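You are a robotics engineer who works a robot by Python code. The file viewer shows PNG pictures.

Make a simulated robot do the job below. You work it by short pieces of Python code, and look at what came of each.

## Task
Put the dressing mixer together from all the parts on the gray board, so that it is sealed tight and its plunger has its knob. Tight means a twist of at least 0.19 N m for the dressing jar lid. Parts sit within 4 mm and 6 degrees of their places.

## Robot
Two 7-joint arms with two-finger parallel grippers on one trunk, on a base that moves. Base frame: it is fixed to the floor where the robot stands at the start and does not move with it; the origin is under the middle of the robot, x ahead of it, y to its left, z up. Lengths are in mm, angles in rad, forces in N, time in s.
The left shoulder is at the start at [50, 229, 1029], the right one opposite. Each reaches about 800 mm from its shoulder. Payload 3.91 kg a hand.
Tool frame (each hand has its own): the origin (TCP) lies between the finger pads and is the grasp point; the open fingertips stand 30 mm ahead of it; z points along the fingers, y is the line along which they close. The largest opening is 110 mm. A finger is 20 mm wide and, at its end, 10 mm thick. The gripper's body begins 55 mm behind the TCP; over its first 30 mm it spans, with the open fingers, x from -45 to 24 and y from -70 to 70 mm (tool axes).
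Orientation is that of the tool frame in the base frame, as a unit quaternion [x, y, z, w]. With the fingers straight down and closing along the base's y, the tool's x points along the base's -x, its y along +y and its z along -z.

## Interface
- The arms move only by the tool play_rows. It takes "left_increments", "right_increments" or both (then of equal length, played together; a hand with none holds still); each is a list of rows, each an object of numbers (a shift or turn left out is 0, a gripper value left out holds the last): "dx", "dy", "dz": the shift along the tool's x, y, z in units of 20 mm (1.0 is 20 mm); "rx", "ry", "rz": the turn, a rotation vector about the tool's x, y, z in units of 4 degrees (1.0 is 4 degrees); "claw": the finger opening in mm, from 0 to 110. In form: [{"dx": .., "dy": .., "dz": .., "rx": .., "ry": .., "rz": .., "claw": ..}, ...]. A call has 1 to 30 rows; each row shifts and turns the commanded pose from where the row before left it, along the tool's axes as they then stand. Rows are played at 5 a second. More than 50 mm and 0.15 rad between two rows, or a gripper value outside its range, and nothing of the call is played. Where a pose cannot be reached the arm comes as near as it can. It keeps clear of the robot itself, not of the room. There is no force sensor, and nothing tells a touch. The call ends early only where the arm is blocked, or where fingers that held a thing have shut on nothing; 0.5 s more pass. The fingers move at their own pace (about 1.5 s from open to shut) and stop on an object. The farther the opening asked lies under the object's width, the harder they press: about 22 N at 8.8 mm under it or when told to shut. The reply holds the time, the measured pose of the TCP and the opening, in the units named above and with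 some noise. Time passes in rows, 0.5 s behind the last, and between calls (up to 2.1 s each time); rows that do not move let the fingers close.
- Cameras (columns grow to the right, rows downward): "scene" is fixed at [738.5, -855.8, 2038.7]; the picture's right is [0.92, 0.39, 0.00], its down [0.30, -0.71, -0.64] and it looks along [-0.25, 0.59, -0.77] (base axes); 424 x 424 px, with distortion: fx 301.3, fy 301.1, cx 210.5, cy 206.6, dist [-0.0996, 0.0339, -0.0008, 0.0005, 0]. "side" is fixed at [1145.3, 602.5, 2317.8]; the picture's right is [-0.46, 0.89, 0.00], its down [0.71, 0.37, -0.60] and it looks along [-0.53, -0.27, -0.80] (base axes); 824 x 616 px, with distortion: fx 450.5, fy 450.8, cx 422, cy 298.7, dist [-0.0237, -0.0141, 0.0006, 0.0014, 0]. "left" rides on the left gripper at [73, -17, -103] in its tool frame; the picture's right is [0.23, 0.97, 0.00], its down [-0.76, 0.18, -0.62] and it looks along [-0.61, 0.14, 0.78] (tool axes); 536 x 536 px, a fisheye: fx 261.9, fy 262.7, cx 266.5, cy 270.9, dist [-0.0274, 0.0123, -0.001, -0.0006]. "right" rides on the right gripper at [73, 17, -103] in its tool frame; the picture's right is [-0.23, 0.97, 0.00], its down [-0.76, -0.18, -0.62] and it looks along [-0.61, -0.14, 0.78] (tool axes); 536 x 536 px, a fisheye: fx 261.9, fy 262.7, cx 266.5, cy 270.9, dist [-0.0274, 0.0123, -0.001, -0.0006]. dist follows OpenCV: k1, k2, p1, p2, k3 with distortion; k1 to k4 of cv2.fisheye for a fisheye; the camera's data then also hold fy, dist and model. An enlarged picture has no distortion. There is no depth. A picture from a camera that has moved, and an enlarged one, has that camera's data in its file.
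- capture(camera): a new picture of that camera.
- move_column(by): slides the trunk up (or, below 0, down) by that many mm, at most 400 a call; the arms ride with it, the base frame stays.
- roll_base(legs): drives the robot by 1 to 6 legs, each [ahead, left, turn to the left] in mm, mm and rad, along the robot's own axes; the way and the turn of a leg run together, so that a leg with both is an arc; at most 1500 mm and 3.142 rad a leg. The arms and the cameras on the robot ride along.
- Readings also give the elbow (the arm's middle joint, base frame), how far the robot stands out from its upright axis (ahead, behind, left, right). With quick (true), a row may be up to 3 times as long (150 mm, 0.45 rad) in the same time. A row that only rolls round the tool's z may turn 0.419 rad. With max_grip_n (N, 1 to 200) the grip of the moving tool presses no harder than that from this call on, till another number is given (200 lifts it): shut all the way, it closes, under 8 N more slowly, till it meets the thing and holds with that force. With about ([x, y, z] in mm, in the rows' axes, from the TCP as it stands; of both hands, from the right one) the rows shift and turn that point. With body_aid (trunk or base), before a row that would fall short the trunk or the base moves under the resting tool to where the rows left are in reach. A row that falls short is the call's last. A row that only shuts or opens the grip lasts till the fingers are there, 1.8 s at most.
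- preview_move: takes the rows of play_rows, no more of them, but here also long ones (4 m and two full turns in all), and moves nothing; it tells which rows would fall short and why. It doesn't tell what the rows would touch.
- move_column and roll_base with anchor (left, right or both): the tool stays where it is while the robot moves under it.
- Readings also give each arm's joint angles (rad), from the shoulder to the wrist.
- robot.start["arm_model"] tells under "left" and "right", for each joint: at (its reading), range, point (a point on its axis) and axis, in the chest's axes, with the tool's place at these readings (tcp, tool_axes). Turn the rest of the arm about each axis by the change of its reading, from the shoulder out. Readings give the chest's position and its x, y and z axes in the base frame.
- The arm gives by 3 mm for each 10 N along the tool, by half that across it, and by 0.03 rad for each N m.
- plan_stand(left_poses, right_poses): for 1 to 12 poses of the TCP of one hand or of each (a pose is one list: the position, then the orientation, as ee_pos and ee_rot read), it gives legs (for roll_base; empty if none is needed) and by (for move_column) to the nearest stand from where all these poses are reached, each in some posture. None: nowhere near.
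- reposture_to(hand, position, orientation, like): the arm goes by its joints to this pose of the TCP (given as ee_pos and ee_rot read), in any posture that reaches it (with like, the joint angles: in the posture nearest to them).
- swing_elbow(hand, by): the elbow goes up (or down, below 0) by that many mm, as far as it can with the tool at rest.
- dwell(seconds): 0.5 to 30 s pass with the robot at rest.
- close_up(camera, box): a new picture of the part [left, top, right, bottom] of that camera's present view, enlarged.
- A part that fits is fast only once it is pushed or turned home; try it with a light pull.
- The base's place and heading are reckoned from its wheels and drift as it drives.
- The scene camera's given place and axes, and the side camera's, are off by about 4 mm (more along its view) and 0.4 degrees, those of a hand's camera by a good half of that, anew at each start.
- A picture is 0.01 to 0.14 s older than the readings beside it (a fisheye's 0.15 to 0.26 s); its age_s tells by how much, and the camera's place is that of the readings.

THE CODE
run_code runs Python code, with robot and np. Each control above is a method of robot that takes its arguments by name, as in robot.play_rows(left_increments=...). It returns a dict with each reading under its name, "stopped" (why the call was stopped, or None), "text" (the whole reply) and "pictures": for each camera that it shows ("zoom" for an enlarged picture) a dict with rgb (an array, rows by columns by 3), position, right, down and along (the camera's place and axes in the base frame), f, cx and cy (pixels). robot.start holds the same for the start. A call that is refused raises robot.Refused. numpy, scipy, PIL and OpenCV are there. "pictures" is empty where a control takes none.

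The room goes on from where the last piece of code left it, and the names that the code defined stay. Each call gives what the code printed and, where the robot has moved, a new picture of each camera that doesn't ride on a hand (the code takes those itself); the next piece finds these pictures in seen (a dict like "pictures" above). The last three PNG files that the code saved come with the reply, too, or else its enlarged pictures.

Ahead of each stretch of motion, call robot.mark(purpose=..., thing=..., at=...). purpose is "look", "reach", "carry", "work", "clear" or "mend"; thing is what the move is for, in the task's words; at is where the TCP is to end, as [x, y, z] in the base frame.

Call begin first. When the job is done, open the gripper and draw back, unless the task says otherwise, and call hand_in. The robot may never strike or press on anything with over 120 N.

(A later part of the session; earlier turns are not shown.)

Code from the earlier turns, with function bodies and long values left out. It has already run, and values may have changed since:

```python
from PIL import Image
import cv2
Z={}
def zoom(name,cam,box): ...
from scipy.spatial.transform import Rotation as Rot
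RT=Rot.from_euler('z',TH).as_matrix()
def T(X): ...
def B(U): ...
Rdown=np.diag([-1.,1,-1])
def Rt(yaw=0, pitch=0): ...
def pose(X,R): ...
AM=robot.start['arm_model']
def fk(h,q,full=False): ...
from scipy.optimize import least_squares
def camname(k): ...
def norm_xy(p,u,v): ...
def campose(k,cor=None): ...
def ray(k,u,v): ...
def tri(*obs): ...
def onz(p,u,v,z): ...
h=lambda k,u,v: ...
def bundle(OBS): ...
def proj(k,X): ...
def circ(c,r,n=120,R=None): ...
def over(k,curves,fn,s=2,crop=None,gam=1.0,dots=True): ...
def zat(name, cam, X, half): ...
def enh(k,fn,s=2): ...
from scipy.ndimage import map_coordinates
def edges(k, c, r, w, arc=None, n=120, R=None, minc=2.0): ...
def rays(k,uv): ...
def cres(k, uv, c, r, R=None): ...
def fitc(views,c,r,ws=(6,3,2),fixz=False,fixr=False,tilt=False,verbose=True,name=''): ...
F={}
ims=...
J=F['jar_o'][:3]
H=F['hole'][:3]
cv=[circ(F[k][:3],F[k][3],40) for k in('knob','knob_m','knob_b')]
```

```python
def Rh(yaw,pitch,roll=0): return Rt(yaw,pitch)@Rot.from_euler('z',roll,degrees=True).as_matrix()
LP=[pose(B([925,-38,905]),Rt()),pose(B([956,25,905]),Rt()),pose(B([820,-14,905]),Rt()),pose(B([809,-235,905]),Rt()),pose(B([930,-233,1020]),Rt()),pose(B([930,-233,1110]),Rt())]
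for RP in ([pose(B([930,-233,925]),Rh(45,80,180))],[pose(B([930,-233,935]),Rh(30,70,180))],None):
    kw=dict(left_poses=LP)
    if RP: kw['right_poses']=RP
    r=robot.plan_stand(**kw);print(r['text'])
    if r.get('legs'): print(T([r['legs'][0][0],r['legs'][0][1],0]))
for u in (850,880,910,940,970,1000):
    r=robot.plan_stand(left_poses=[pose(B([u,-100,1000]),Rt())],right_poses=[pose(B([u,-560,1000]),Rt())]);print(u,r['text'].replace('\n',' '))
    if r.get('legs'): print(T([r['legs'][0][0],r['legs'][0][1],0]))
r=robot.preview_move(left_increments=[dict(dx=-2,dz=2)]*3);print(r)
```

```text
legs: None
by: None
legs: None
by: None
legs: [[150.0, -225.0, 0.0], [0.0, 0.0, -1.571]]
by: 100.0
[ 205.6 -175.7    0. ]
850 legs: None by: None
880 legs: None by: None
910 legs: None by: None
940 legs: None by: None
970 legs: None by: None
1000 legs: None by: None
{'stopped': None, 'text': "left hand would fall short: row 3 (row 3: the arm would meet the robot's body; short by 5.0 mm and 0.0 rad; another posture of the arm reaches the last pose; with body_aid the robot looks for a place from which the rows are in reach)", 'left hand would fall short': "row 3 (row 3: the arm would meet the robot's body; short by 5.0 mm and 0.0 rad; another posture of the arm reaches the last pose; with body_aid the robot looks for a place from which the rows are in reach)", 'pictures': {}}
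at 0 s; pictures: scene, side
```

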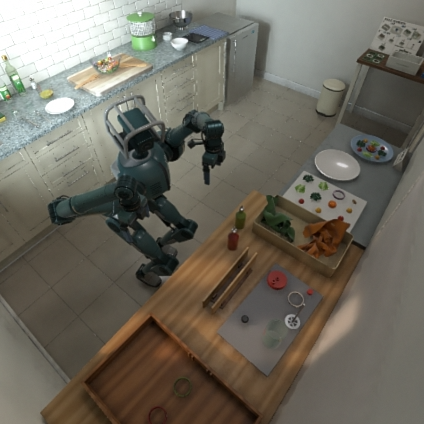

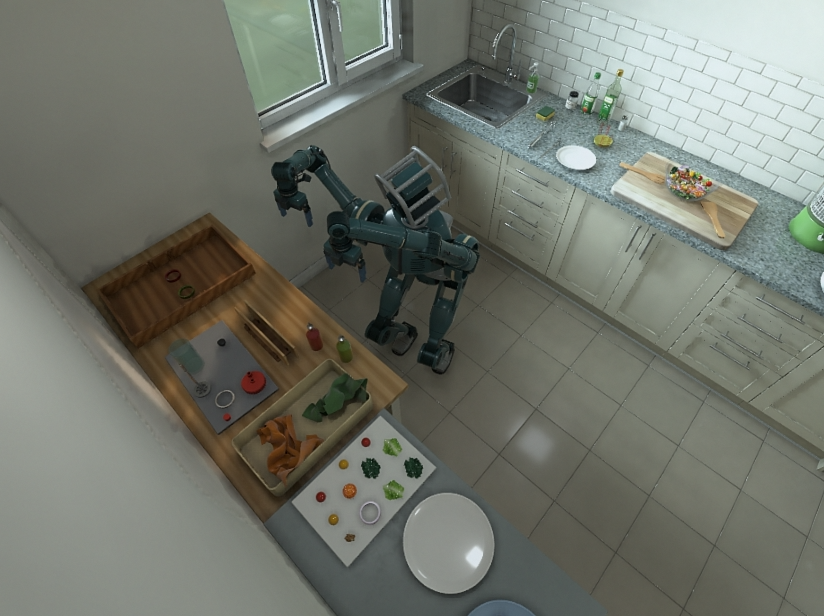

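```python
robot.mark(purpose='reach',thing='plunger',at=[888,-384,1060])
S=robot.move_column(by=175,anchor='both')
print(S['text'])
zoom('c_body','scene',[85,90,235,300]);zoom('s_body','side',[330,170,490,380])
Z['R1']=robot.capture(camera='right')['pictures']['right'];Z['L1']=robot.capture(camera='left')['pictures']['left']
Image.fromarray(Z['c_body']['rgb']).resize((848,848),Image.LANCZOS).save('a.png');Image.fromarray(Z['s_body']['rgb']).save('b.png')
Image.fromarray(np.hstack([Z['L1']['rgb'],Z['R1']['rgb']])).save('c.png')
for u in (800,825,850,880,910,940,970):
    r=robot.plan_stand(left_poses=[pose(B([u,-100,1000]),Rt())],right_poses=[pose(B([u,-560,1000]),Rt())]);print(u,r['text'].replace('\n',' '))
    if r.get('legs'): print(T([r['legs'][0][0],r['legs'][0][1],0]))
```

```text
time_s: 3.1
left_ee_pos: [413.9, -45.8, 1211.6]
left_ee_rot: [-0.001, 1.0, 0.0, -0.001]
left_grip_width: 109.9
left_joint angles: [2.321, 0.045, -1.913, 1.374, -0.777, 1.491, -1.979]
left_elbow: [282.0, 225.6, 1412.3]
right_ee_pos: [256.8, -376.5, 1174.2]
right_ee_rot: [-0.001, 1.0, 0.0, 0.0]
right_grip_width: 110.1
right_joint angles: [0.686, 1.887, -0.197, 2.246, -1.049, 1.794, -2.548]
right_elbow: [4.3, -523.0, 1290.2]
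trunk travel left (down, up): [-424.0, 79.0]
robot x, y, heading: [-1.1, -0.9, -0.002]
stands out: [459.0, 295.0, 295.0, 596.0]
chest position: [0.8, 0.6, 1204.9]
chest axes: [[1.0, 0.0, 0.0001], [0.0, 1.0, 0.0], [-0.0001, 0.0, 1.0]]
800 legs: [[150.0, -225.0, 0.0], [0.0, 0.0, -0.262]] by: 0.0
[ 205.6 -175.7    0. ]
825 legs: None by: None
850 legs: None by: None
880 legs: None by: None
910 legs: None by: None
940 legs: None by: None
970 legs: None by: None
at 3 s; pictures: scene, side, a.png, b.png, c.png
```

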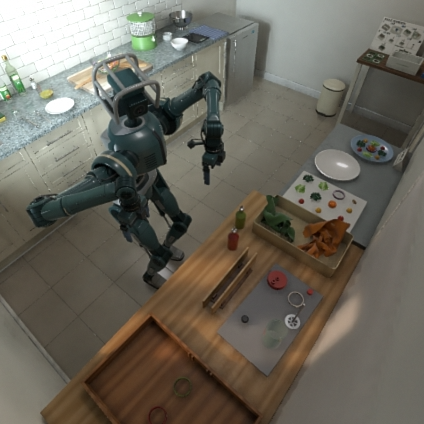

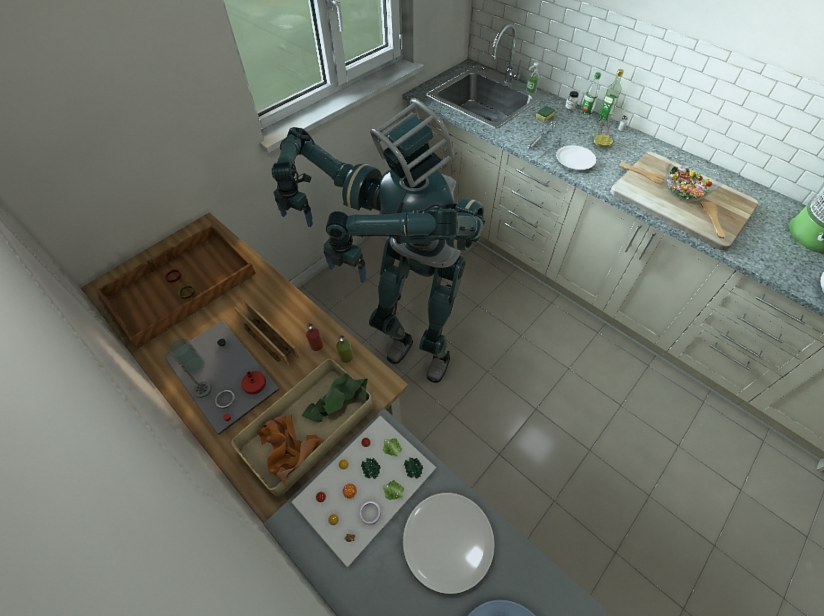

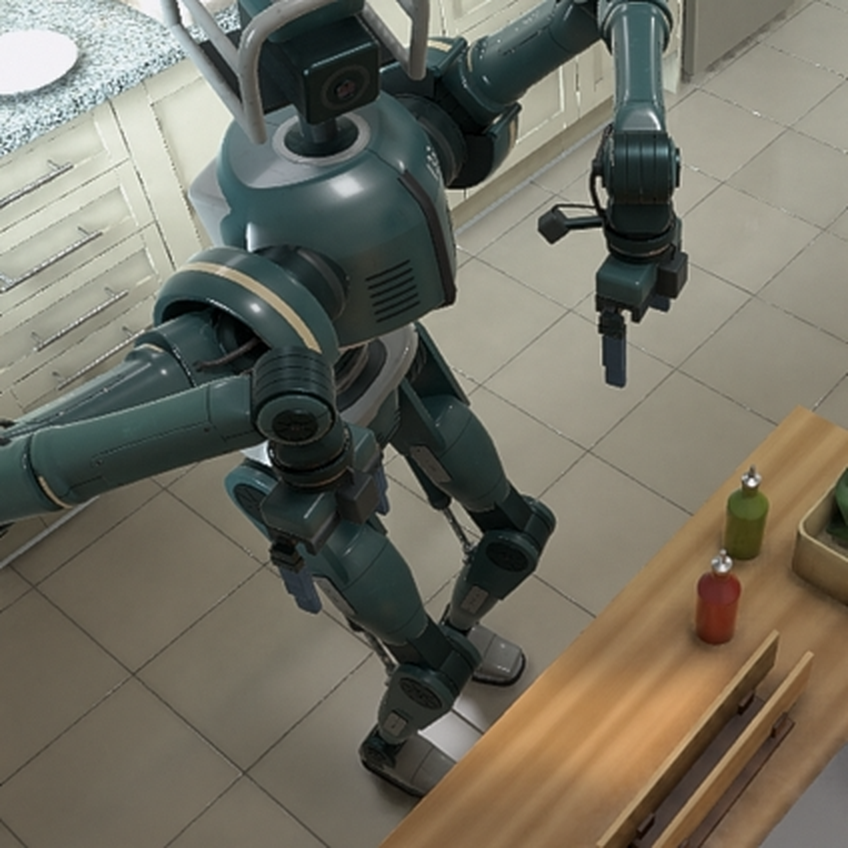

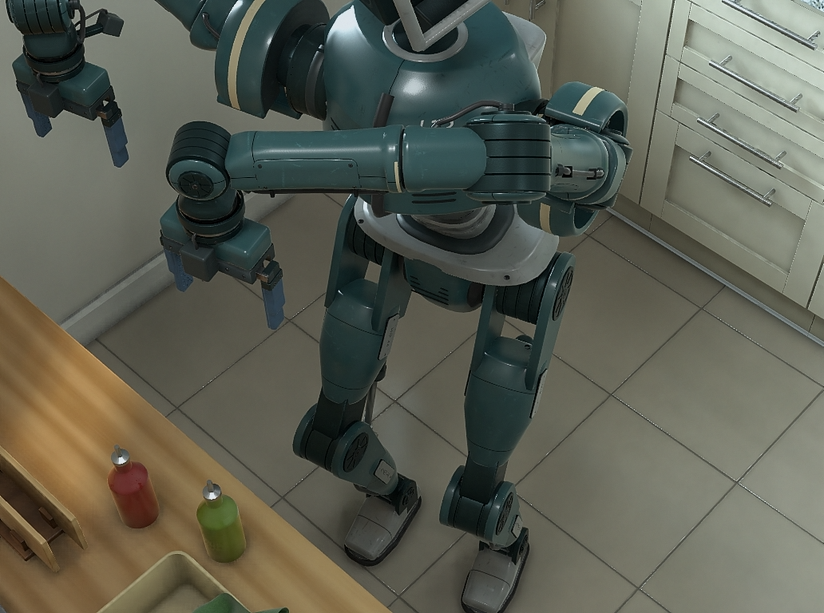

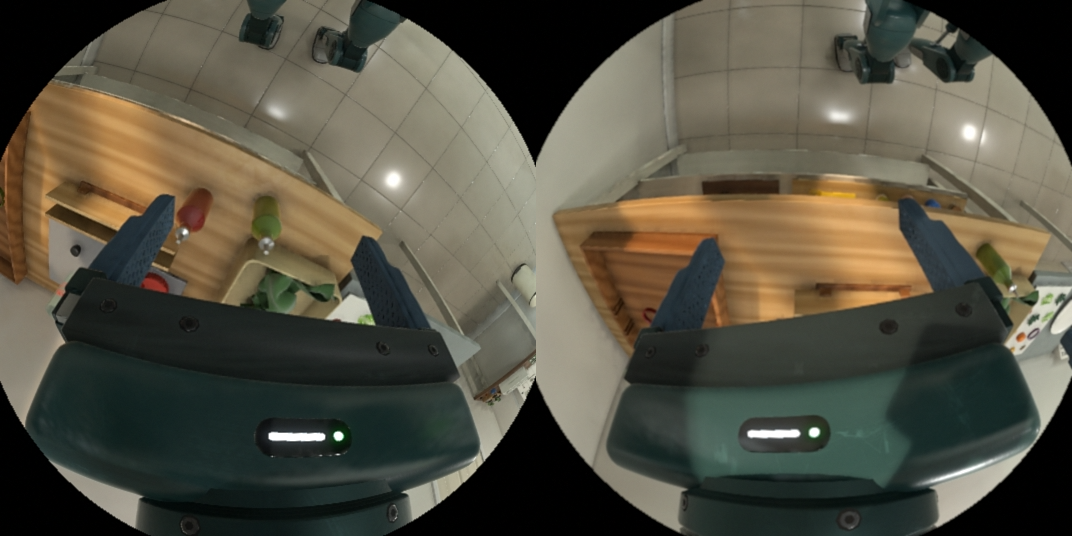

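```python
print('L knee inner hub',tri(h('c_body',512,556),('R1',940-536,68)))
print('L knee front',tri(h('c_body',553,518),('s_body',455,516),('L1',346,70),('R1',958-536,81)))
print('R knee front',tri(h('c_body',473,662),('s_body',303,445),('L1',257,46),('R1',877-536,83)))
def ony(k,u,v,y):
    o,d=ray(k,u,v);return (o+d*(y-o[1])/d[1]).round(0)
print('L thigh front silhouette',[ony(*h('c_body',u,v),140) for u,v in[(420,322),(445,360),(470,402),(497,445),(512,482),(553,515)]])
print('R thigh front silhouette',[ony(*h('c_body',u,v),-130) for u,v in[(385,535),(412,575),(428,610),(475,655)]])
print('pelvis',[ony(*h('c_body',u,v),y) for u,v,y in[(408,370,0),(417,340,60),(385,410,-60)]])
print('L hip hub',ony('s_body',561,295,205),'L knee hub',ony('s_body',504,515,195),'R knee hub',ony(*h('c_body',420,693),-195))
print('chest strip bottom',ony(*h('c_body',450,304),0))
```

```text
L knee inner hub (array([132.7,  99.6, 456.2]), [7.3, 7.3])
L knee front (array([186.3, 135.9, 520.5]), [21.8, 5.1, 5.0, 21.1])
R knee front (array([ 188.4, -137.2,  526.2]), [9.4, 9.5, 14.9, 17.2])
L thigh front silhouette [array([ 11., 140., 907.]), array([ 42., 140., 845.]), array([ 74., 140., 771.]), array([111., 140., 691.]), array([129., 140., 611.]), array([197., 140., 561.])]
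R thigh front silhouette [array([  92., -130.,  790.]), array([ 120., -130.,  713.]), array([ 133., -130.,  634.]), array([ 199., -130.,  555.])]
pelvis [array([ 82.,   0., 972.]), array([ 60.,  60., 962.]), array([ 81., -60., 957.])]
L hip hub [ 13. 205. 912.] L knee hub [139. 195. 494.] R knee hub [ 138. -195.  509.]
chest strip bottom [ 160.    0. 1111.]
at 3 s; pictures: none, as the robot has not moved
```

```python
from scipy.spatial.transform import Slerp
from scipy.interpolate import PchipInterpolator
def cur(hand,S_=None):
    s=S_ or S; return np.array(s[hand+'_ee_pos'],float),Rot.from_quat(s[hand+'_ee_rot']).as_matrix()
def row(p0,R0,p1,R1,claw=None):
    d=R0.T@(np.array(p1)-p0)/20;r=np.degrees(Rot.from_matrix(R0.T@R1).as_rotvec())/4
    o=dict(zip(('dx','dy','dz','rx','ry','rz'),[float(x) for x in list(d)+list(r)]))
    if claw is not None:o['claw']=float(claw)
    return o
def torows(poses,claws=None):
    return [row(*poses[i],*poses[i+1],None if claws is None else claws[i]) for i in range(len(poses)-1)]
def path(way,n=None,v=30,w=7.0,ease=True):
    # smooth path through poses; v mm per row and w deg per row at most
    P=np.array([p for p,R in way],float);Rs=Rot.from_matrix(np.array([R for p,R in way]))
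    c=[max(np.linalg.norm(P[i+1]-P[i])/v,np.degrees((Rs[i].inv()*Rs[i+1]).magnitude())/w,1e-3) for i in range(len(P)-1)]
    t=np.concatenate([[0],np.cumsum(c)])
    if n is None:n=int(np.ceil(t[-1]))+(2 if ease else 0)
    sp=np.ones(n)
    if ease and n>=3: sp=np.minimum(1,np.minimum(np.arange(n)+1,np.arange(n)[::-1]+1)/3)
    s=np.clip(np.concatenate([[0],np.cumsum(sp)])/sp.sum()*t[-1],0,t[-1])
    return list(zip(PchipInterpolator(t,P)(s),Slerp(t,Rs)(s).as_matrix()))
def Rz(a): return Rot.from_euler('z',a,degrees=True).as_matrix()
p,R=cur('left')
for dz in(-110,90):
  for D in (580,590,600,606,612,625):
    x=np.sqrt(D**2-dz**2-90**2)
    tgt=np.array([50+x,229-90,1205+dz-190])
    ps=path([(p,R),((p+tgt)/2,Rz(85)@Rdown),(tgt,Rz(170)@Rdown)],n=28)
    print(dz,D,robot.preview_move(left_increments=torows(ps))['text'][:250])
print('wall',T(onz(*h('r_b',600,430),0)),T(onz(*h('r_b',520,130),0)),'back wall',T(onz(*h('l_a',130,672),858)),T(onz(*h('c_tab',700,620),858)))
```

```text
-110 580 every row is in reach
-110 590 every row is in reach
-110 600 every row is in reach
-110 606 every row is in reach
-110 612 every row is in reach
-110 625 left hand would fall short: row 26, 27, 28 (row 26: the arm is stretched; short by 6.0 mm and 0.035 rad; no clear posture reaches the last pose from here; it does with the base 100.0 mm ahead and 0.0 to the left; it does with the tool turned by [0.29
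90 580 every row is in reach
90 590 every row is in reach
90 600 every row is in reach
90 606 every row is in reach
90 612 every row is in reach
90 625 left hand would fall short: row 26, 27, 28 (row 26: the arm is stretched; short by 10.0 mm and 0.087 rad; no clear posture reaches the last pose from here; it does with the base 100.0 mm ahead and 0.0 to the left; it does with the tool turned by [0.2
wall [  78.7 -934.6    0. ] [-237.7 -930.5    0. ] back wall [1071.9 -429.3  858. ] [1073.8  -97.4  858. ]
at 3 s; pictures: scene, side
```

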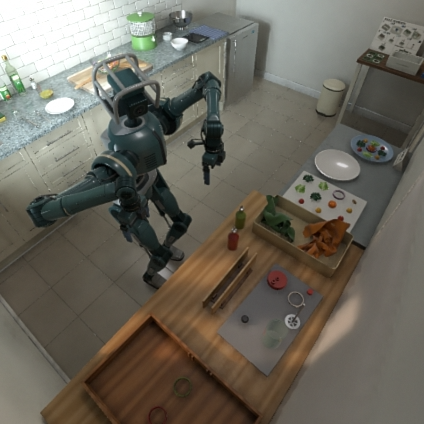

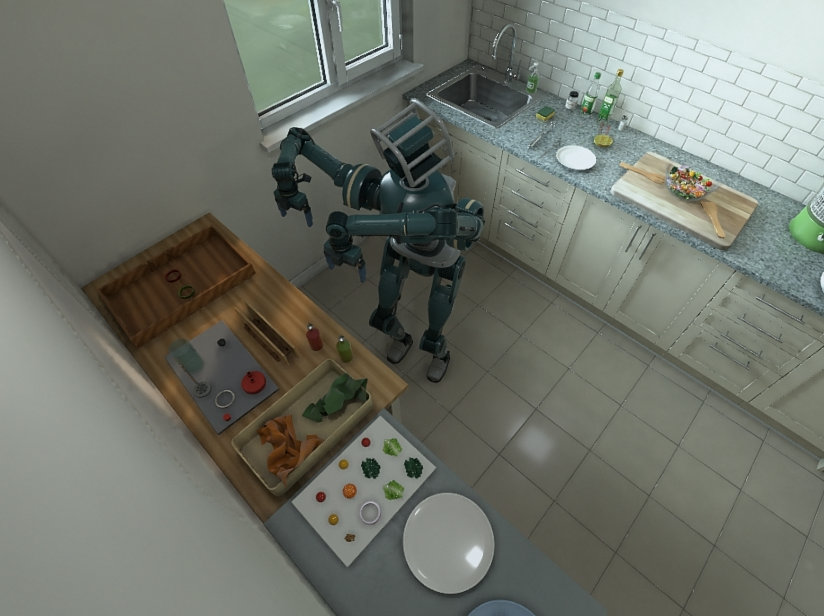

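```python
zoom('r_k','right',[300,40,380,100]);zoom('r_s','right',[380,145,450,215]);zoom('r_t','right',[80,135,160,205])
for k in('r_k','r_s','r_t'): Image.fromarray(Z[k]['rgb']).resize((1072,1072),Image.LANCZOS).save(k+'.png')
```

```text
at 3 s; pictures: r_k.png, r_s.png, r_t.png
```

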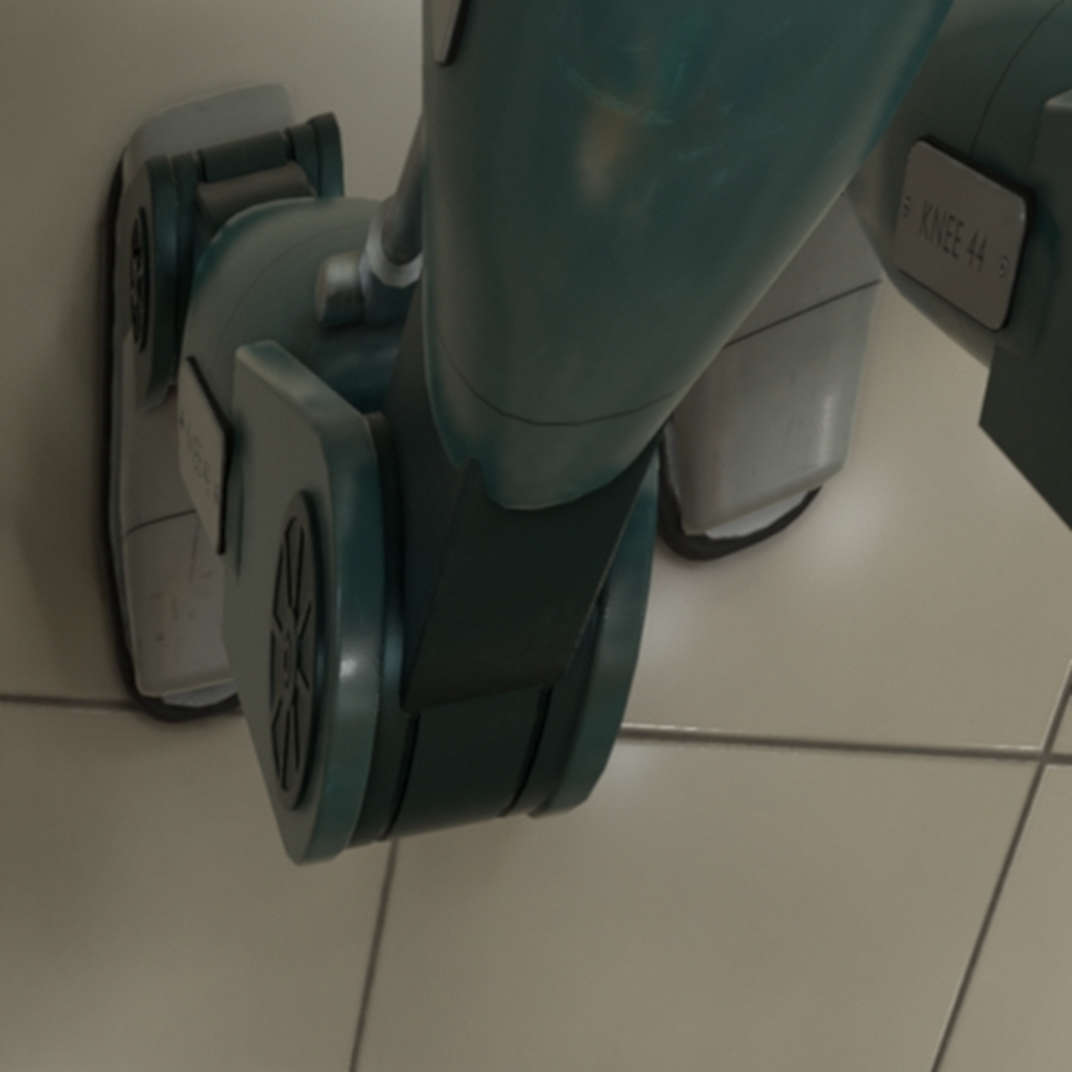

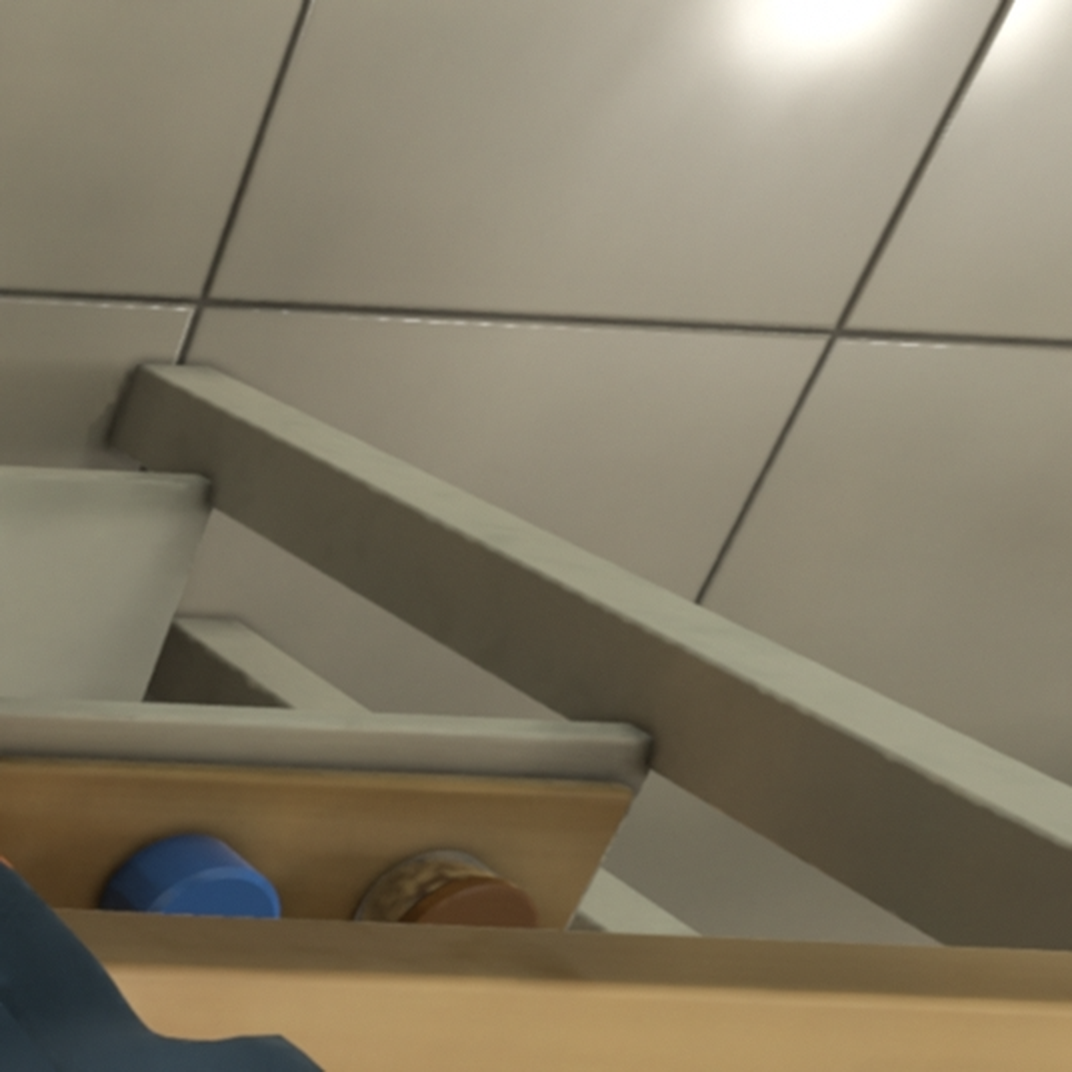

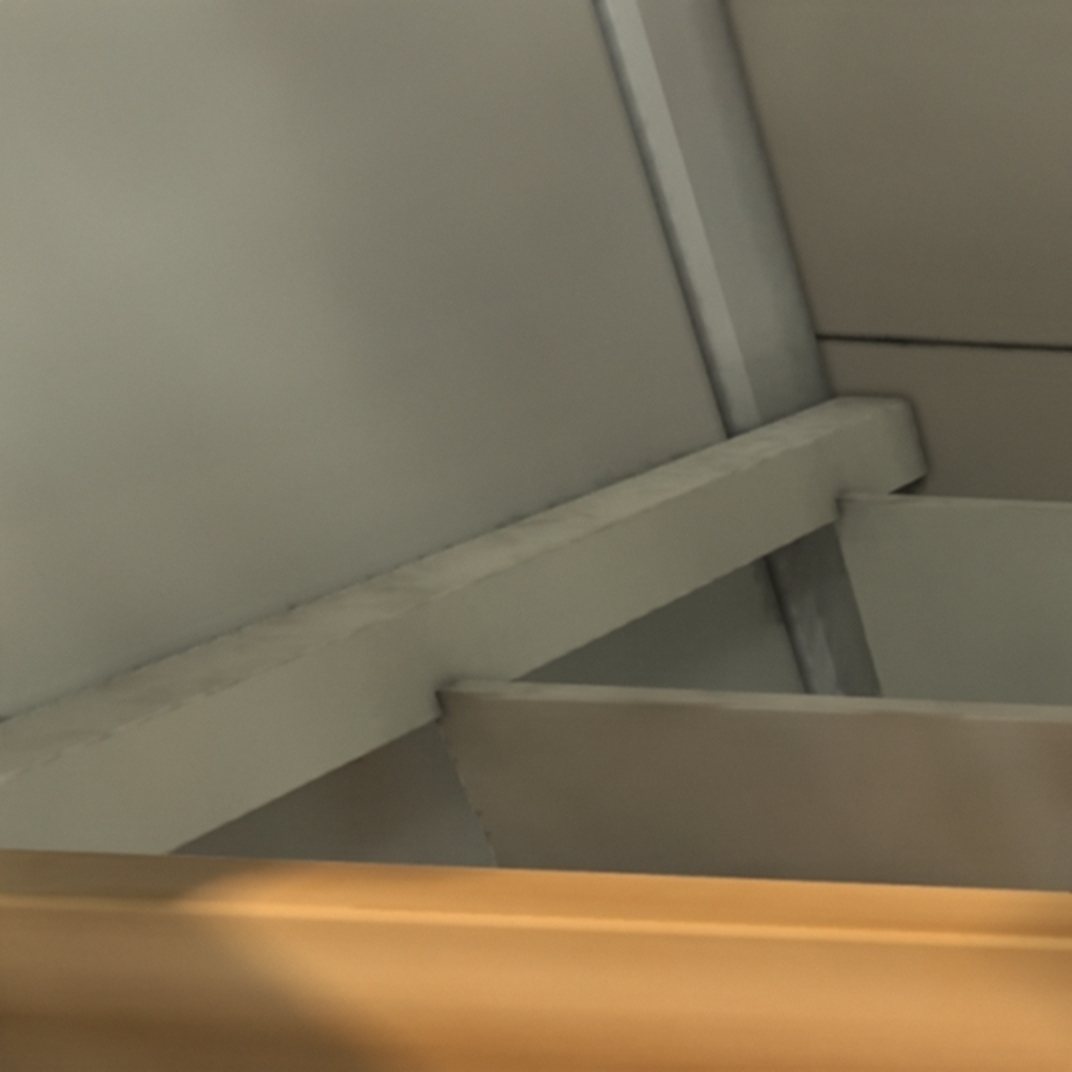

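```python
def onv(k,u,v,vv):
    o,d=ray(k,u,v);o=RT.T@o;d=RT.T@d;return (o+d*(vv-o[1])/d[1]).round(0)
a1=T(onz(*h('r_s',142,366),0));a2=T(onz(*h('r_s',110,441),0));print(a1,a2,onv(*h('r_s',651,737),a1[1]),onv(*h('r_s',210,481),a1[1]))
a1=T(onz(*h('r_t',906,400),0));a2=T(onz(*h('r_t',925,474),0));print(a1,a2,onv(*h('r_t',438,692),a1[1]))
print('knee hub',tri(h('r_k',287,652),h('c_body',420,693)),'knee front',onz(*h('r_k',305,863),505),onz(*h('r_k',572,807),505),'toe',onz(*h('r_k',190,718),0))
def ikstep(hand,q,p,R,it=30):
    q=np.array(q,float);lo,hi=np.array(AM[hand]['range']).T
    for _ in range(it):
        X,Rr,P,A=fk(hand,q,True)
        e=np.concatenate([(p-X)/300,Rot.from_matrix(R@Rr.T).as_rotvec()])
        if np.linalg.norm(e)<1e-4:break
        Jm=np.vstack([np.cross(A,X-P).T/300,A.T]);w=np.ones(7)
        for _2 in range(2):
            Jw=Jm*w;dq=w*(Jw.T@np.linalg.solve(Jw@Jw.T+1e-3*np.eye(6),e))
            w[((q+dq<lo)|(q+dq>hi))]=1e-3
        q=np.clip(q+dq*min(1,.2/max(abs(dq).max(),1e-9)),lo,hi)
    return q,np.linalg.norm(e),P
def sim(hand,ps,q=None,chest=None,every=3):
    q=np.array(S[hand+'_joint angles'] if q is None else q)
    c,Rc=chest if chest else (np.array(S['chest position']),np.array(S['chest axes']).T)
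    for i,(p,R) in enumerate(ps):
        q,e,P=ikstep(hand,q,Rc.T@(p-c),Rc.T@R)
        if i%every==0 or i==len(ps)-1: print(i,q.round(2),'err',round(e,3),'tcp',T(p).round(0),'elbow',T(c+Rc@P[3]).round(0),'D',round(np.linalg.norm(P[5]-P[1])))
    return q
STAND=(B([305,-375,1205]),RT@Rz(-4))
def back(p,R):  # pose wanted after the drive -> the same pose relative to the robot now
    c,Rc=STAND;return np.array([0,0,1205.])+Rc.T@(p-c),Rc.T@R
# right hand: waits beside the jar, camera on top
Rw=Rh(45,72,180);pw=B([930-125*.707,-233-125*.707,1040])
p,R=cur('right');p1,R1=back(pw+B([-40,0,50]),Rw)
print(p1,np.degrees(Rot.from_matrix(R1@R.T).as_rotvec()))
def Rb(yaw,pitch,roll): return Rz(yaw)@Rot.from_euler('y',-pitch,degrees=True).as_matrix()@Rdown@Rz(roll)
for sg in(1,-1):
    psR=path([(p+(p1-p)*s,Rb(49*s,72*s,sg*180*s)) for s in np.linspace(0,1,7)],n=26);print(sg);sim('right',psR)
    print(robot.preview_move(right_increments=torows(psR))['text'])
```

```text
[491.9 333.7   0. ] [528.2 330.4   0. ] [523. 334. 470.] [522. 334. 107.]
[ 497.9 -881.8    0. ] [ 536.9 -881.4    0. ] [ 529. -882.  474.]
knee hub (array([ 126. , -185.2,  481.3]), [2.2, 2.2]) knee front [ 177.3 -189.4  505. ] [ 183.1 -104.9  505. ] toe [ 102.3 -133.7    0. ]
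[ 491.675   88.137 1090.   ] [  79.931   36.523 -110.116]
1
0 [ 0.7   1.89 -0.21  2.25 -1.05  1.79 -2.55] err 0.0 tcp [ 350. -292. 1174.] elbow [ 148. -503. 1289.] D 300
3 [ 0.46  1.87  0.04  2.33 -1.08  1.64 -2.2 ] err 0.0 tcp [ 359. -246. 1166.] elbow [ 170. -497. 1295.] D 278
6 [ 0.13  2.05  0.29  2.42 -1.11  1.25 -1.74] err 0.0 tcp [ 372. -177. 1155.] elbow [ 185. -468. 1355.] D 253
9 [-0.07  2.28  0.42  2.47 -1.22  0.86 -1.2 ] err 0.0 tcp [ 385. -109. 1144.] elbow [ 206. -418. 1411.] D 239
12 [-0.22  2.54  0.47  2.47 -1.52  0.51 -0.49] err 0.0 tcp [ 398.  -43. 1133.] elbow [ 228. -348. 1456.] D 239
15 [-0.52  2.55  0.69  2.42 -2.04  0.56  0.3 ] err 0.0 tcp [ 411.   21. 1123.] elbow [ 294. -323. 1427.] D 253
18 [-0.86  2.55  0.93  2.33 -2.38  0.69  0.78] err 0.0 tcp [ 423.   83. 1112.] elbow [ 357. -301. 1370.] D 279
21 [-1.15  2.57  1.11  2.21 -2.64  0.71  1.12] err 0.037 tcp [ 434.  142. 1103.] elbow [ 394. -286. 1306.] D 309
24 [-1.15  2.57  1.07  2.12 -2.85  0.5   1.57] err 0.189 tcp [ 446.  200. 1093.] elbow [ 394. -286. 1306.] D 333
26 [-1.15  2.57  1.08  2.1  -2.85  0.45  1.67] err 0.253 tcp [ 449.  219. 1090.] elbow [ 394. -286. 1306.] D 339
right hand would fall short: row 21, 22, 23, 24, 25, 26 (row 21: joint 1, 2 at its end (1 is at the shoulder); short by 14.0 mm and 0.07 rad; another posture of the arm reaches the last pose; with body_aid the robot looks for a place from which the rows are in reach)
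-1
0 [ 0.7   1.89 -0.21  2.25 -1.05  1.79 -2.55] err 0.0 tcp [ 350. -292. 1174.] elbow [ 148. -503. 1289.] D 300
3 [ 0.44  1.78  0.11  2.33 -1.12  1.75 -2.69] err 0.0 tcp [ 358. -252. 1168.] elbow [ 184. -500. 1273.] D 278
6 [-0.03  1.86  0.53  2.41 -1.19  1.49 -2.99] err 0.0 tcp [ 370. -190. 1157.] elbow [ 211. -484. 1301.] D 255
9 [-1.15  1.97  1.68  2.51 -1.46  1.58 -3.  ] err 0.104 tcp [ 382. -128. 1147.] elbow [ 308. -439. 1264.] D 227
12 [-0.19  2.57  0.4   2.51 -1.88  0.51 -3.  ] err 0.197 tcp [ 394.  -65. 1137.] elbow [ 221. -344. 1461.] D 227
15 [-0.39  2.57  0.48  2.51 -2.43  0.51 -3.  ] err 0.146 tcp [ 406.   -2. 1126.] elbow [ 267. -329. 1444.] D 227
18 [-0.58  2.57  0.5   2.47 -2.86  0.51 -3.  ] err 0.279 tcp [ 419.   62. 1116.] elbow [ 309. -317. 1417.] D 240
21 [-0.29  2.57  0.59  2.5  -2.86  0.35 -3.  ] err 0.659 tcp [ 432.  128. 1105.] elbow [ 275. -324. 1441.] D 227
24 [-0.16  2.57  0.73  2.51 -2.86  0.46 -3.  ] err 1.115 tcp [ 445.  196. 1094.] elbow [ 209. -342. 1466.] D 227
26 [-0.16  2.57  0.78  2.51 -2.86  0.49 -3.  ] err 1.268 tcp [ 449.  219. 1090.] elbow [ 207. -342. 1467.] D 227
right hand would fall short: row 8, 9, 10, 11, 12, 13, 14, 15, 16, 17, 18, 19, 20, 21, 22, 23, 24, 25, 26 (row 8: joint 1, 7 at its end (1 is at the shoulder); short by 15.0 mm and 0.14 rad; another posture of the arm reaches the last pose; with body_aid the robot looks for a place from which the rows are in reach)
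at 3 s; pictures: scene, side
```

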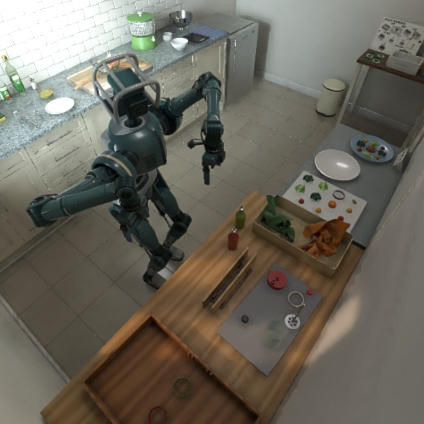

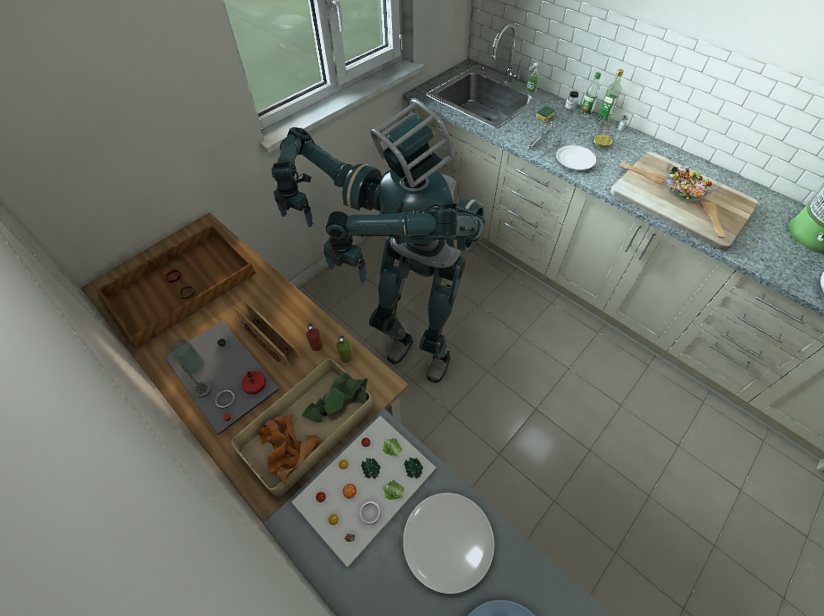

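```python
STAND=(B([310,-372,1205]),RT@Rz(-4))
def wpath(p,R,p1,Rf,n,bulge=np.zeros(3)):
    w0=p-190*R[:,2];w1=p1-190*Rf(1)[:,2]
    way=[(w0+(w1-w0)*s+bulge*4*s*(1-s)+190*Rf(s)[:,2],Rf(s)) for s in np.linspace(0,1,9)];way[0]=(p,R)
    return path(way,n=n)
p,R=cur('right');p1,R1=back(B([835,-420,1100]),Rh(48,66,180))
psR=wpath(p,R,p1,lambda s:Rb(52*s*s,66*s,180*s),28,np.array([25,-20,0]))
qR=sim('right',psR)
p,R=cur('left');p1,R1=back(B([830,-130,1190]),Rh(0,20,180))
psL=wpath(p,R,p1,lambda s:Rb(4*s,20*s,-180*s),28)
qL=sim('left',psL)
print(robot.preview_move(left_increments=torows(psL),right_increments=torows(psR))['text'])
def steps(ps): return max(np.linalg.norm(a[0]-b[0]) for a,b in zip(ps,ps[1:])),max(Rot.from_matrix(a[1].T@b[1]).magnitude() for a,b in zip(ps,ps[1:]))
print(steps(psL),steps(psR),min(np.linalg.norm(a[0]-b[0]) for a,b in zip(psL,psR)))
print('right on')
sim('right',path([(B([835,-420,1100]),Rh(48,66,180)),(B([855,-330,1010]),Rh(52,72,180)),(B([922,-242,927]),Rh(52,80,180))]),qR,STAND)
print('left on')
way=[(B([830,-130,1190]),Rh(0,20,180)),(B([955,-127,1057]),Rh(0,20,180)),(B([955,-127,1200]),Rh(0,20,180)),(B([926,-233,1200]),Rh(0,20,180)),(B([926,-233,1065]),Rh(0,20,180)),(B([926,-200,1130]),Rh(0,15,180)),(B([925,-38,1000]),Rh(0,0,180)),(B([925,-38,905]),Rh(0,0,180)),(B([925,-100,1110]),Rh(0,0,180)),(B([930,-233,1110]),Rh(0,0,180)),(B([930,-233,1025]),Rh(0,0,180)),(B([930,-233,1110]),Rh(0,0,180)),(B([820,-14,1000]),Rh(120,0,180)),(B([820,-14,905]),Rh(140,0,180)),(B([860,-100,1110]),Rh(150,0,180)),(B([930,-233,1110]),Rh(150,0,180))]
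sim('left',path(way),qL,STAND,every=5)
```

```text
0 [ 0.7   1.89 -0.21  2.25 -1.05  1.79 -2.55] err 0.0 tcp [ 350. -292. 1174.] elbow [ 148. -503. 1289.] D 300
3 [ 0.52  1.85 -0.08  2.24 -1.13  1.69 -2.31] err 0.0 tcp [ 378. -274. 1162.] elbow [ 170. -500. 1287.] D 301
6 [ 0.17  1.91  0.14  2.23 -1.23  1.45 -1.96] err 0.0 tcp [ 419. -243. 1146.] elbow [ 192. -486. 1311.] D 304
9 [-0.08  2.03  0.26  2.21 -1.3   1.16 -1.59] err 0.0 tcp [ 458. -206. 1131.] elbow [ 216. -463. 1345.] D 310
12 [-0.28  2.16  0.34  2.18 -1.4   0.89 -1.16] err 0.0 tcp [ 494. -163. 1119.] elbow [ 245. -432. 1370.] D 317
15 [-0.45  2.28  0.42  2.14 -1.56  0.65 -0.66] err 0.0 tcp [ 522. -112. 1110.] elbow [ 277. -398. 1385.] D 327
18 [-0.63  2.37  0.53  2.1  -1.82  0.49 -0.09] err 0.0 tcp [ 540.  -53. 1104.] elbow [ 310. -368. 1380.] D 338
21 [-0.87  2.37  0.77  2.05 -2.12  0.45  0.42] err 0.0 tcp [ 544.   10. 1100.] elbow [ 347. -355. 1342.] D 351
24 [-1.15  2.38  1.04  1.99 -2.32  0.42  0.77] err 0.0 tcp [ 534.   74. 1099.] elbow [ 378. -340. 1292.] D 365
27 [-1.15  2.52  0.97  1.94 -2.84  0.25  1.56] err 0.0 tcp [ 514.  126. 1100.] elbow [ 391. -302. 1301.] D 378
28 [-1.15  2.53  0.98  1.93 -2.86  0.24  1.62] err 0.013 tcp [ 510.  133. 1100.] elbow [ 392. -298. 1302.] D 379
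0 [ 2.32  0.04 -1.91  1.38 -0.78  1.49 -1.98] err 0.0 tcp [ 411.   69. 1212.] elbow [ 211.  293. 1412.] D 497
3 [ 2.37  0.1  -1.98  1.45 -0.77  1.44 -1.77] err 0.0 tcp [ 411.   94. 1209.] elbow [ 197.  309. 1421.] D 484
6 [ 2.43  0.18 -2.08  1.54 -0.76  1.36 -1.47] err 0.0 tcp [ 411.  133. 1206.] elbow [ 176.  328. 1433.] D 466
9 [ 2.51  0.24 -2.19  1.61 -0.75  1.28 -1.17] err 0.0 tcp [ 411.  171. 1202.] elbow [ 154.  343. 1443.] D 451
12 [ 2.58  0.29 -2.31  1.67 -0.74  1.21 -0.88] err 0.0 tcp [ 410.  210. 1200.] elbow [ 132.  354. 1452.] D 438
15 [ 2.64  0.33 -2.44  1.72 -0.73  1.13 -0.6 ] err 0.0 tcp [ 410.  248. 1197.] elbow [ 113.  362. 1459.] D 429
18 [ 2.68  0.39 -2.52  1.75 -0.77  1.08 -0.3 ] err 0.0 tcp [ 409.  287. 1195.] elbow [  97.  376. 1458.] D 422
21 [ 2.69  0.47 -2.57  1.76 -0.85  1.07  0.03] err 0.0 tcp [ 409.  326. 1193.] elbow [  84.  400. 1450.] D 419
24 [ 2.67  0.59 -2.56  1.76 -0.97  1.08  0.38] err 0.0 tcp [ 408.  365. 1191.] elbow [  71.  428. 1433.] D 419
27 [ 2.66  0.69 -2.56  1.75 -1.06  1.1   0.68] err 0.0 tcp [ 407.  400. 1190.] elbow [  59.  450. 1416.] D 421
28 [ 2.66  0.7  -2.56  1.75 -1.07  1.1   0.71] err 0.0 tcp [ 407.  404. 1190.] elbow [  58.  453. 1414.] D 422
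every row is in reach
(np.float64(13.018662999570548), 0.12411340171224605) (np.float64(21.669842208706765), 0.11065820091288821) 303.68569278120424
right on
0 [-1.15  2.53  0.98  1.93 -2.86  0.24  1.62] err 0.013 tcp [ 835. -420. 1100.] elbow [ 577. -785. 1302.] D 380
3 [-1.15  2.57  0.96  1.94 -2.86  0.23  1.63] err 0.184 tcp [ 840. -377. 1057.] elbow [ 583. -776. 1304.] D 378
6 [-1.15  2.57  0.95  1.94 -2.86  0.18  1.61] err 0.475 tcp [ 861. -317.  998.] elbow [ 583. -776. 1304.] D 377
9 [-1.15  2.57  0.95  1.99 -2.86  0.26  1.6 ] err 0.786 tcp [ 904. -260.  944.] elbow [ 583. -776. 1303.] D 396
11 [-1.15  2.57  0.95  1.98 -2.86  0.25  1.6 ] err 0.89 tcp [ 922. -242.  927.] elbow [ 583. -776. 1303.] D 398
left on
0 [ 2.66  0.7  -2.56  1.75 -1.07  1.1   0.71] err 0.0 tcp [ 830. -130. 1190.] elbow [ 517.   34. 1414.] D 423
5 [ 2.19  0.56 -2.52  1.37 -1.11  0.89  0.6 ] err 0.0 tcp [ 936. -128. 1070.] elbow [ 614.   -8. 1348.] D 497
10 [ 2.24  0.52 -2.44  1.18 -1.01  1.09  0.46] err 0.0 tcp [ 955. -127. 1150.] elbow [ 611.  -21. 1364.] D 529
15 [ 2.33  0.35 -2.38  1.22 -0.95  1.17  0.64] err 0.0 tcp [ 928. -226. 1200.] elbow [ 606.  -70. 1398.] D 523
20 [ 2.18  0.34 -2.49  1.39 -1.09  0.87  0.82] err 0.0 tcp [ 926. -233. 1065.] elbow [ 634.  -74. 1361.] D 494
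25 [ 2.18  0.51 -2.44  1.2  -0.94  1.18  0.47] err 0.0 tcp [ 926. -137. 1106.] elbow [ 621.  -25. 1352.] D 525
30 [ 1.89  0.59 -2.46  0.95 -0.9   1.2   0.18] err 0.0 tcp [925. -38. 985.] elbow [ 643.   -3. 1273.] D 561
35 [ 1.83  0.57 -2.46  0.95 -0.9   1.14  0.19] err 0.0 tcp [925. -46. 956.] elbow [ 649.   -8. 1258.] D 561
40 [ 2.1   0.48 -2.42  0.96 -0.85  1.42  0.29] err 0.0 tcp [ 925. -102. 1110.] elbow [ 635.  -32. 1333.] D 559
45 [ 2.03  0.23 -2.36  0.9  -0.8   1.39  0.48] err 0.0 tcp [ 930. -233. 1097.] elbow [ 659. -109. 1327.] D 567
50 [ 2.04  0.23 -2.36  0.88 -0.79  1.42  0.47] err 0.0 tcp [ 930. -233. 1110.] elbow [ 657. -110. 1331.] D 569
55 [ 2.15  0.34 -2.49  1.11 -0.75  1.31  1.06] err 0.0 tcp [ 908. -188. 1100.] elbow [ 638.  -72. 1354.] D 540
60 [ 2.24  0.64 -2.53  1.4  -0.93  1.23  1.67] err 0.0 tcp [ 862.  -97. 1072.] elbow [ 597.   14. 1352.] D 492
65 [ 2.25  0.89 -2.56  1.54 -1.12  1.19  2.25] err 0.0 tcp [ 825.  -24. 1026.] elbow [ 561.   75. 1320.] D 466
70 [ 1.96  0.89 -2.56  1.49 -1.2   0.95  2.83] err 0.0 tcp [820. -14. 909.] elbow [ 587.   72. 1268.] D 476
75 [ 2.25  0.79 -2.57  1.51 -1.04  1.18  2.99] err 0.0 tcp [ 838.  -53. 1040.] elbow [ 576.   52. 1334.] D 472
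80 [ 2.25  0.45 -2.57  1.23 -0.74  1.29  3.  ] err 0.027 tcp [ 882. -144. 1110.] elbow [ 614.  -38. 1371.] D 521
84 [ 2.09  0.16 -2.57  0.86 -0.58  1.37  3.  ] err 0.009 tcp [ 930. -233. 1110.] elbow [ 653. -129. 1344.] D 571
at 3 s; pictures: scene, side
```

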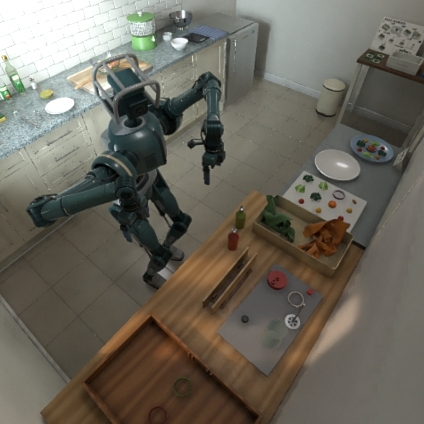

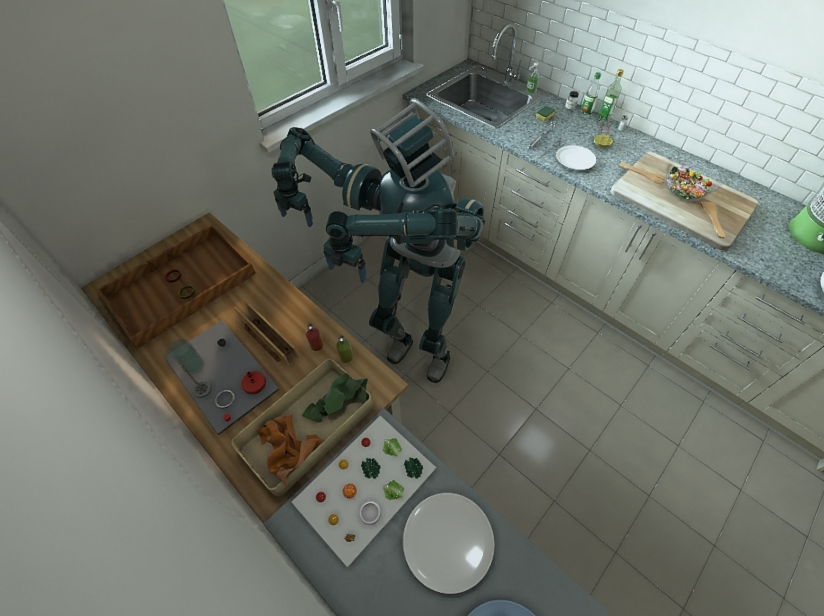

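```python
c,Rc=STAND
pA,RA=B([840,-440,1095]),Rh(50,72,180)
for q0 in ([1.0,.8,-1.0,1.7,-1.0,.5,1.],[1.4,.8,-1.4,1.7,-1.0,.5,0.],[1.7,.8,-1.7,1.7,1.0,.5,0.],[1.0,.8,1.0,1.7,-1.0,.5,1.],[1.4,.8,1.4,1.7,-1.0,.5,0.],[1.7,.8,1.7,1.7,-1.0,.5,-2.],[.6,.6,.8,1.7,1.0,.5,-2.]):
    q,e,P=ikstep('right',q0,Rc.T@(pA-c),Rc.T@RA,100)
    print('---',q0)
    sim('right',path([(pA,RA),(B([858,-335,1010]),Rh(55,75,180)),(B([923,-243,927]),Rh(55,80,180))]),q,STAND)
```

```text
--- [1.0, 0.8, -1.0, 1.7, -1.0, 0.5, 1.0]
0 [ 1.16  0.76 -1.22  1.91 -2.12  0.48  0.3 ] err 0.0 tcp [ 840. -440. 1095.] elbow [ 549. -820. 1116.] D 384
3 [ 1.07  0.63 -1.24  1.84 -2.26  0.44  0.33] err 0.0 tcp [ 842. -395. 1060.] elbow [ 564. -788. 1086.] D 402
6 [ 1.02  0.43 -1.31  1.61 -2.32  0.3   0.26] err 0.0 tcp [ 858. -334. 1009.] elbow [ 585. -733. 1058.] D 451
9 [ 1.02  0.2  -1.42  1.26 -2.3   0.08  0.21] err 0.0 tcp [ 891. -278.  959.] elbow [ 604. -666. 1048.] D 517
12 [ 1.14 -0.01 -1.7   0.86 -2.21 -0.2   0.35] err 0.0 tcp [ 923. -243.  927.] elbow [ 625. -600. 1072.] D 571
--- [1.4, 0.8, -1.4, 1.7, -1.0, 0.5, 0.0]
0 [ 1.41  0.8  -1.54  1.91 -2.25  0.32  0.58] err 0.0 tcp [ 840. -440. 1095.] elbow [ 556. -828. 1169.] D 384
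3 [ 1.26  0.66 -1.47  1.84 -2.43  0.32  0.63] err 0.0 tcp [ 842. -395. 1060.] elbow [ 576. -796. 1129.] D 402
6 [ 1.14  0.45 -1.47  1.61 -2.54  0.22  0.6 ] err 0.0 tcp [ 858. -334. 1009.] elbow [ 598. -740. 1088.] D 451
9 [ 1.05  0.21 -1.47  1.26 -2.61  0.06  0.56] err 0.0 tcp [ 891. -278.  959.] elbow [ 608. -667. 1055.] D 517
12 [ 1.08 -0.01 -1.57  0.86 -2.59 -0.16  0.6 ] err 0.0 tcp [ 923. -243.  927.] elbow [ 618. -600. 1058.] D 571
--- [1.7, 0.8, -1.7, 1.7, 1.0, 0.5, 0.0]
0 [ 1.85  0.72 -2.09  1.91 -0.24 -0.18 -1.17] err 0.0 tcp [ 840. -440. 1095.] elbow [ 568. -811. 1263.] D 384
3 [ 1.68  0.61 -1.99  1.84 -0.32 -0.23 -1.19] err 0.0 tcp [ 842. -395. 1060.] elbow [ 596. -784. 1224.] D 402
6 [ 1.43  0.43 -1.85  1.61 -0.47 -0.2  -1.2 ] err 0.0 tcp [ 858. -334. 1009.] elbow [ 621. -735. 1158.] D 451
9 [ 1.13  0.21 -1.59  1.26 -0.69 -0.07 -1.24] err 0.0 tcp [ 891. -278.  959.] elbow [ 618. -669. 1074.] D 517
12 [ 0.9  -0.04 -1.18  0.86 -0.88  0.2  -1.49] err 0.0 tcp [ 923. -243.  927.] elbow [ 593. -589. 1020.] D 571
--- [1.0, 0.8, 1.0, 1.7, -1.0, 0.5, 1.0]
0 [ 1.08  0.74 -1.12  1.91 -2.1   0.53  0.23] err 0.0 tcp [ 840. -440. 1095.] elbow [ 546. -814. 1098.] D 384
3 [ 1.01  0.61 -1.15  1.84 -2.23  0.48  0.24] err 0.0 tcp [ 842. -395. 1060.] elbow [ 560. -782. 1070.] D 402
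6 [ 0.97  0.42 -1.24  1.61 -2.26  0.34  0.16] err 0.0 tcp [ 858. -334. 1009.] elbow [ 580. -729. 1046.] D 451
9 [ 1.01  0.2  -1.39  1.26 -2.19  0.09  0.08] err 0.0 tcp [ 891. -278.  959.] elbow [ 602. -665. 1043.] D 517
12 [ 1.16 -0.02 -1.76  0.86 -2.07 -0.23  0.27] err 0.0 tcp [ 923. -243.  927.] elbow [ 628. -599. 1079.] D 571
--- [1.4, 0.8, 1.4, 1.7, -1.0, 0.5, 0.0]
0 [ 0.58  0.25 -0.37  1.91 -2.21  1.11 -0.28] err 0.0 tcp [ 840. -440. 1095.] elbow [ 519. -686.  962.] D 384
3 [ 0.53  0.17 -0.45  1.84 -2.26  1.   -0.35] err 0.0 tcp [ 842. -395. 1060.] elbow [ 511. -660.  949.] D 402
6 [ 0.52  0.06 -0.55  1.61 -2.24  0.82 -0.52] err 0.0 tcp [ 858. -334. 1009.] elbow [ 512. -623.  944.] D 451
9 [ 0.58 -0.08 -0.61  1.26 -2.08  0.58 -0.79] err 0.0 tcp [ 891. -278.  959.] elbow [ 528. -581.  956.] D 517
12 [ 0.69 -0.22 -0.58  0.86 -1.72  0.47 -1.25] err 0.0 tcp [ 923. -243.  927.] elbow [ 552. -539.  984.] D 571
--- [1.7, 0.8, 1.7, 1.7, -1.0, 0.5, -2.0]
0 [ 2.03 -0.09  2.57  1.47  1.91  1.69 -2.34] err 0.619 tcp [ 840. -440. 1095.] elbow [ 629. -606. 1328.] D 479
3 [ 1.69 -0.15  2.57  0.86  2.06  1.54 -2.08] err 0.643 tcp [ 842. -395. 1060.] elbow [ 654. -590. 1224.] D 571
6 [ 1.43 -0.21  2.57  0.51  2.17  1.35 -2.06] err 0.573 tcp [ 858. -334. 1009.] elbow [ 647. -571. 1145.] D 600
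9 [ 1.27 -0.27  2.57  0.3   2.22  1.12 -2.02] err 0.438 tcp [ 891. -278.  959.] elbow [ 632. -552. 1101.] D 609
12 [ 1.12 -0.4   2.57  0.09  2.36  0.68 -2.18] err 0.175 tcp [ 923. -243.  927.] elbow [ 604. -511. 1063.] D 611
--- [0.6, 0.6, 0.8, 1.7, 1.0, 0.5, -2.0]
0 [ 0.73  0.51 -0.65  1.91 -2.12  0.85 -0.07] err 0.0 tcp [ 840. -440. 1095.] elbow [ 530. -758. 1010.] D 384
3 [ 0.69  0.41 -0.73  1.84 -2.2   0.77 -0.12] err 0.0 tcp [ 842. -395. 1060.] elbow [ 532. -728.  992.] D 402
6 [ 0.69  0.26 -0.83  1.61 -2.18  0.6  -0.27] err 0.0 tcp [ 858. -334. 1009.] elbow [ 542. -683.  979.] D 451
9 [ 0.75  0.09 -0.95  1.26 -1.96  0.36 -0.55] err 0.0 tcp [ 891. -278.  959.] elbow [ 562. -631.  985.] D 517
12 [ 0.78 -0.12 -0.86  0.86 -1.43  0.33 -1.25] err 0.0 tcp [ 923. -243.  927.] elbow [ 571. -567.  996.] D 571
at 3 s; pictures: none, as the robot has not moved
```

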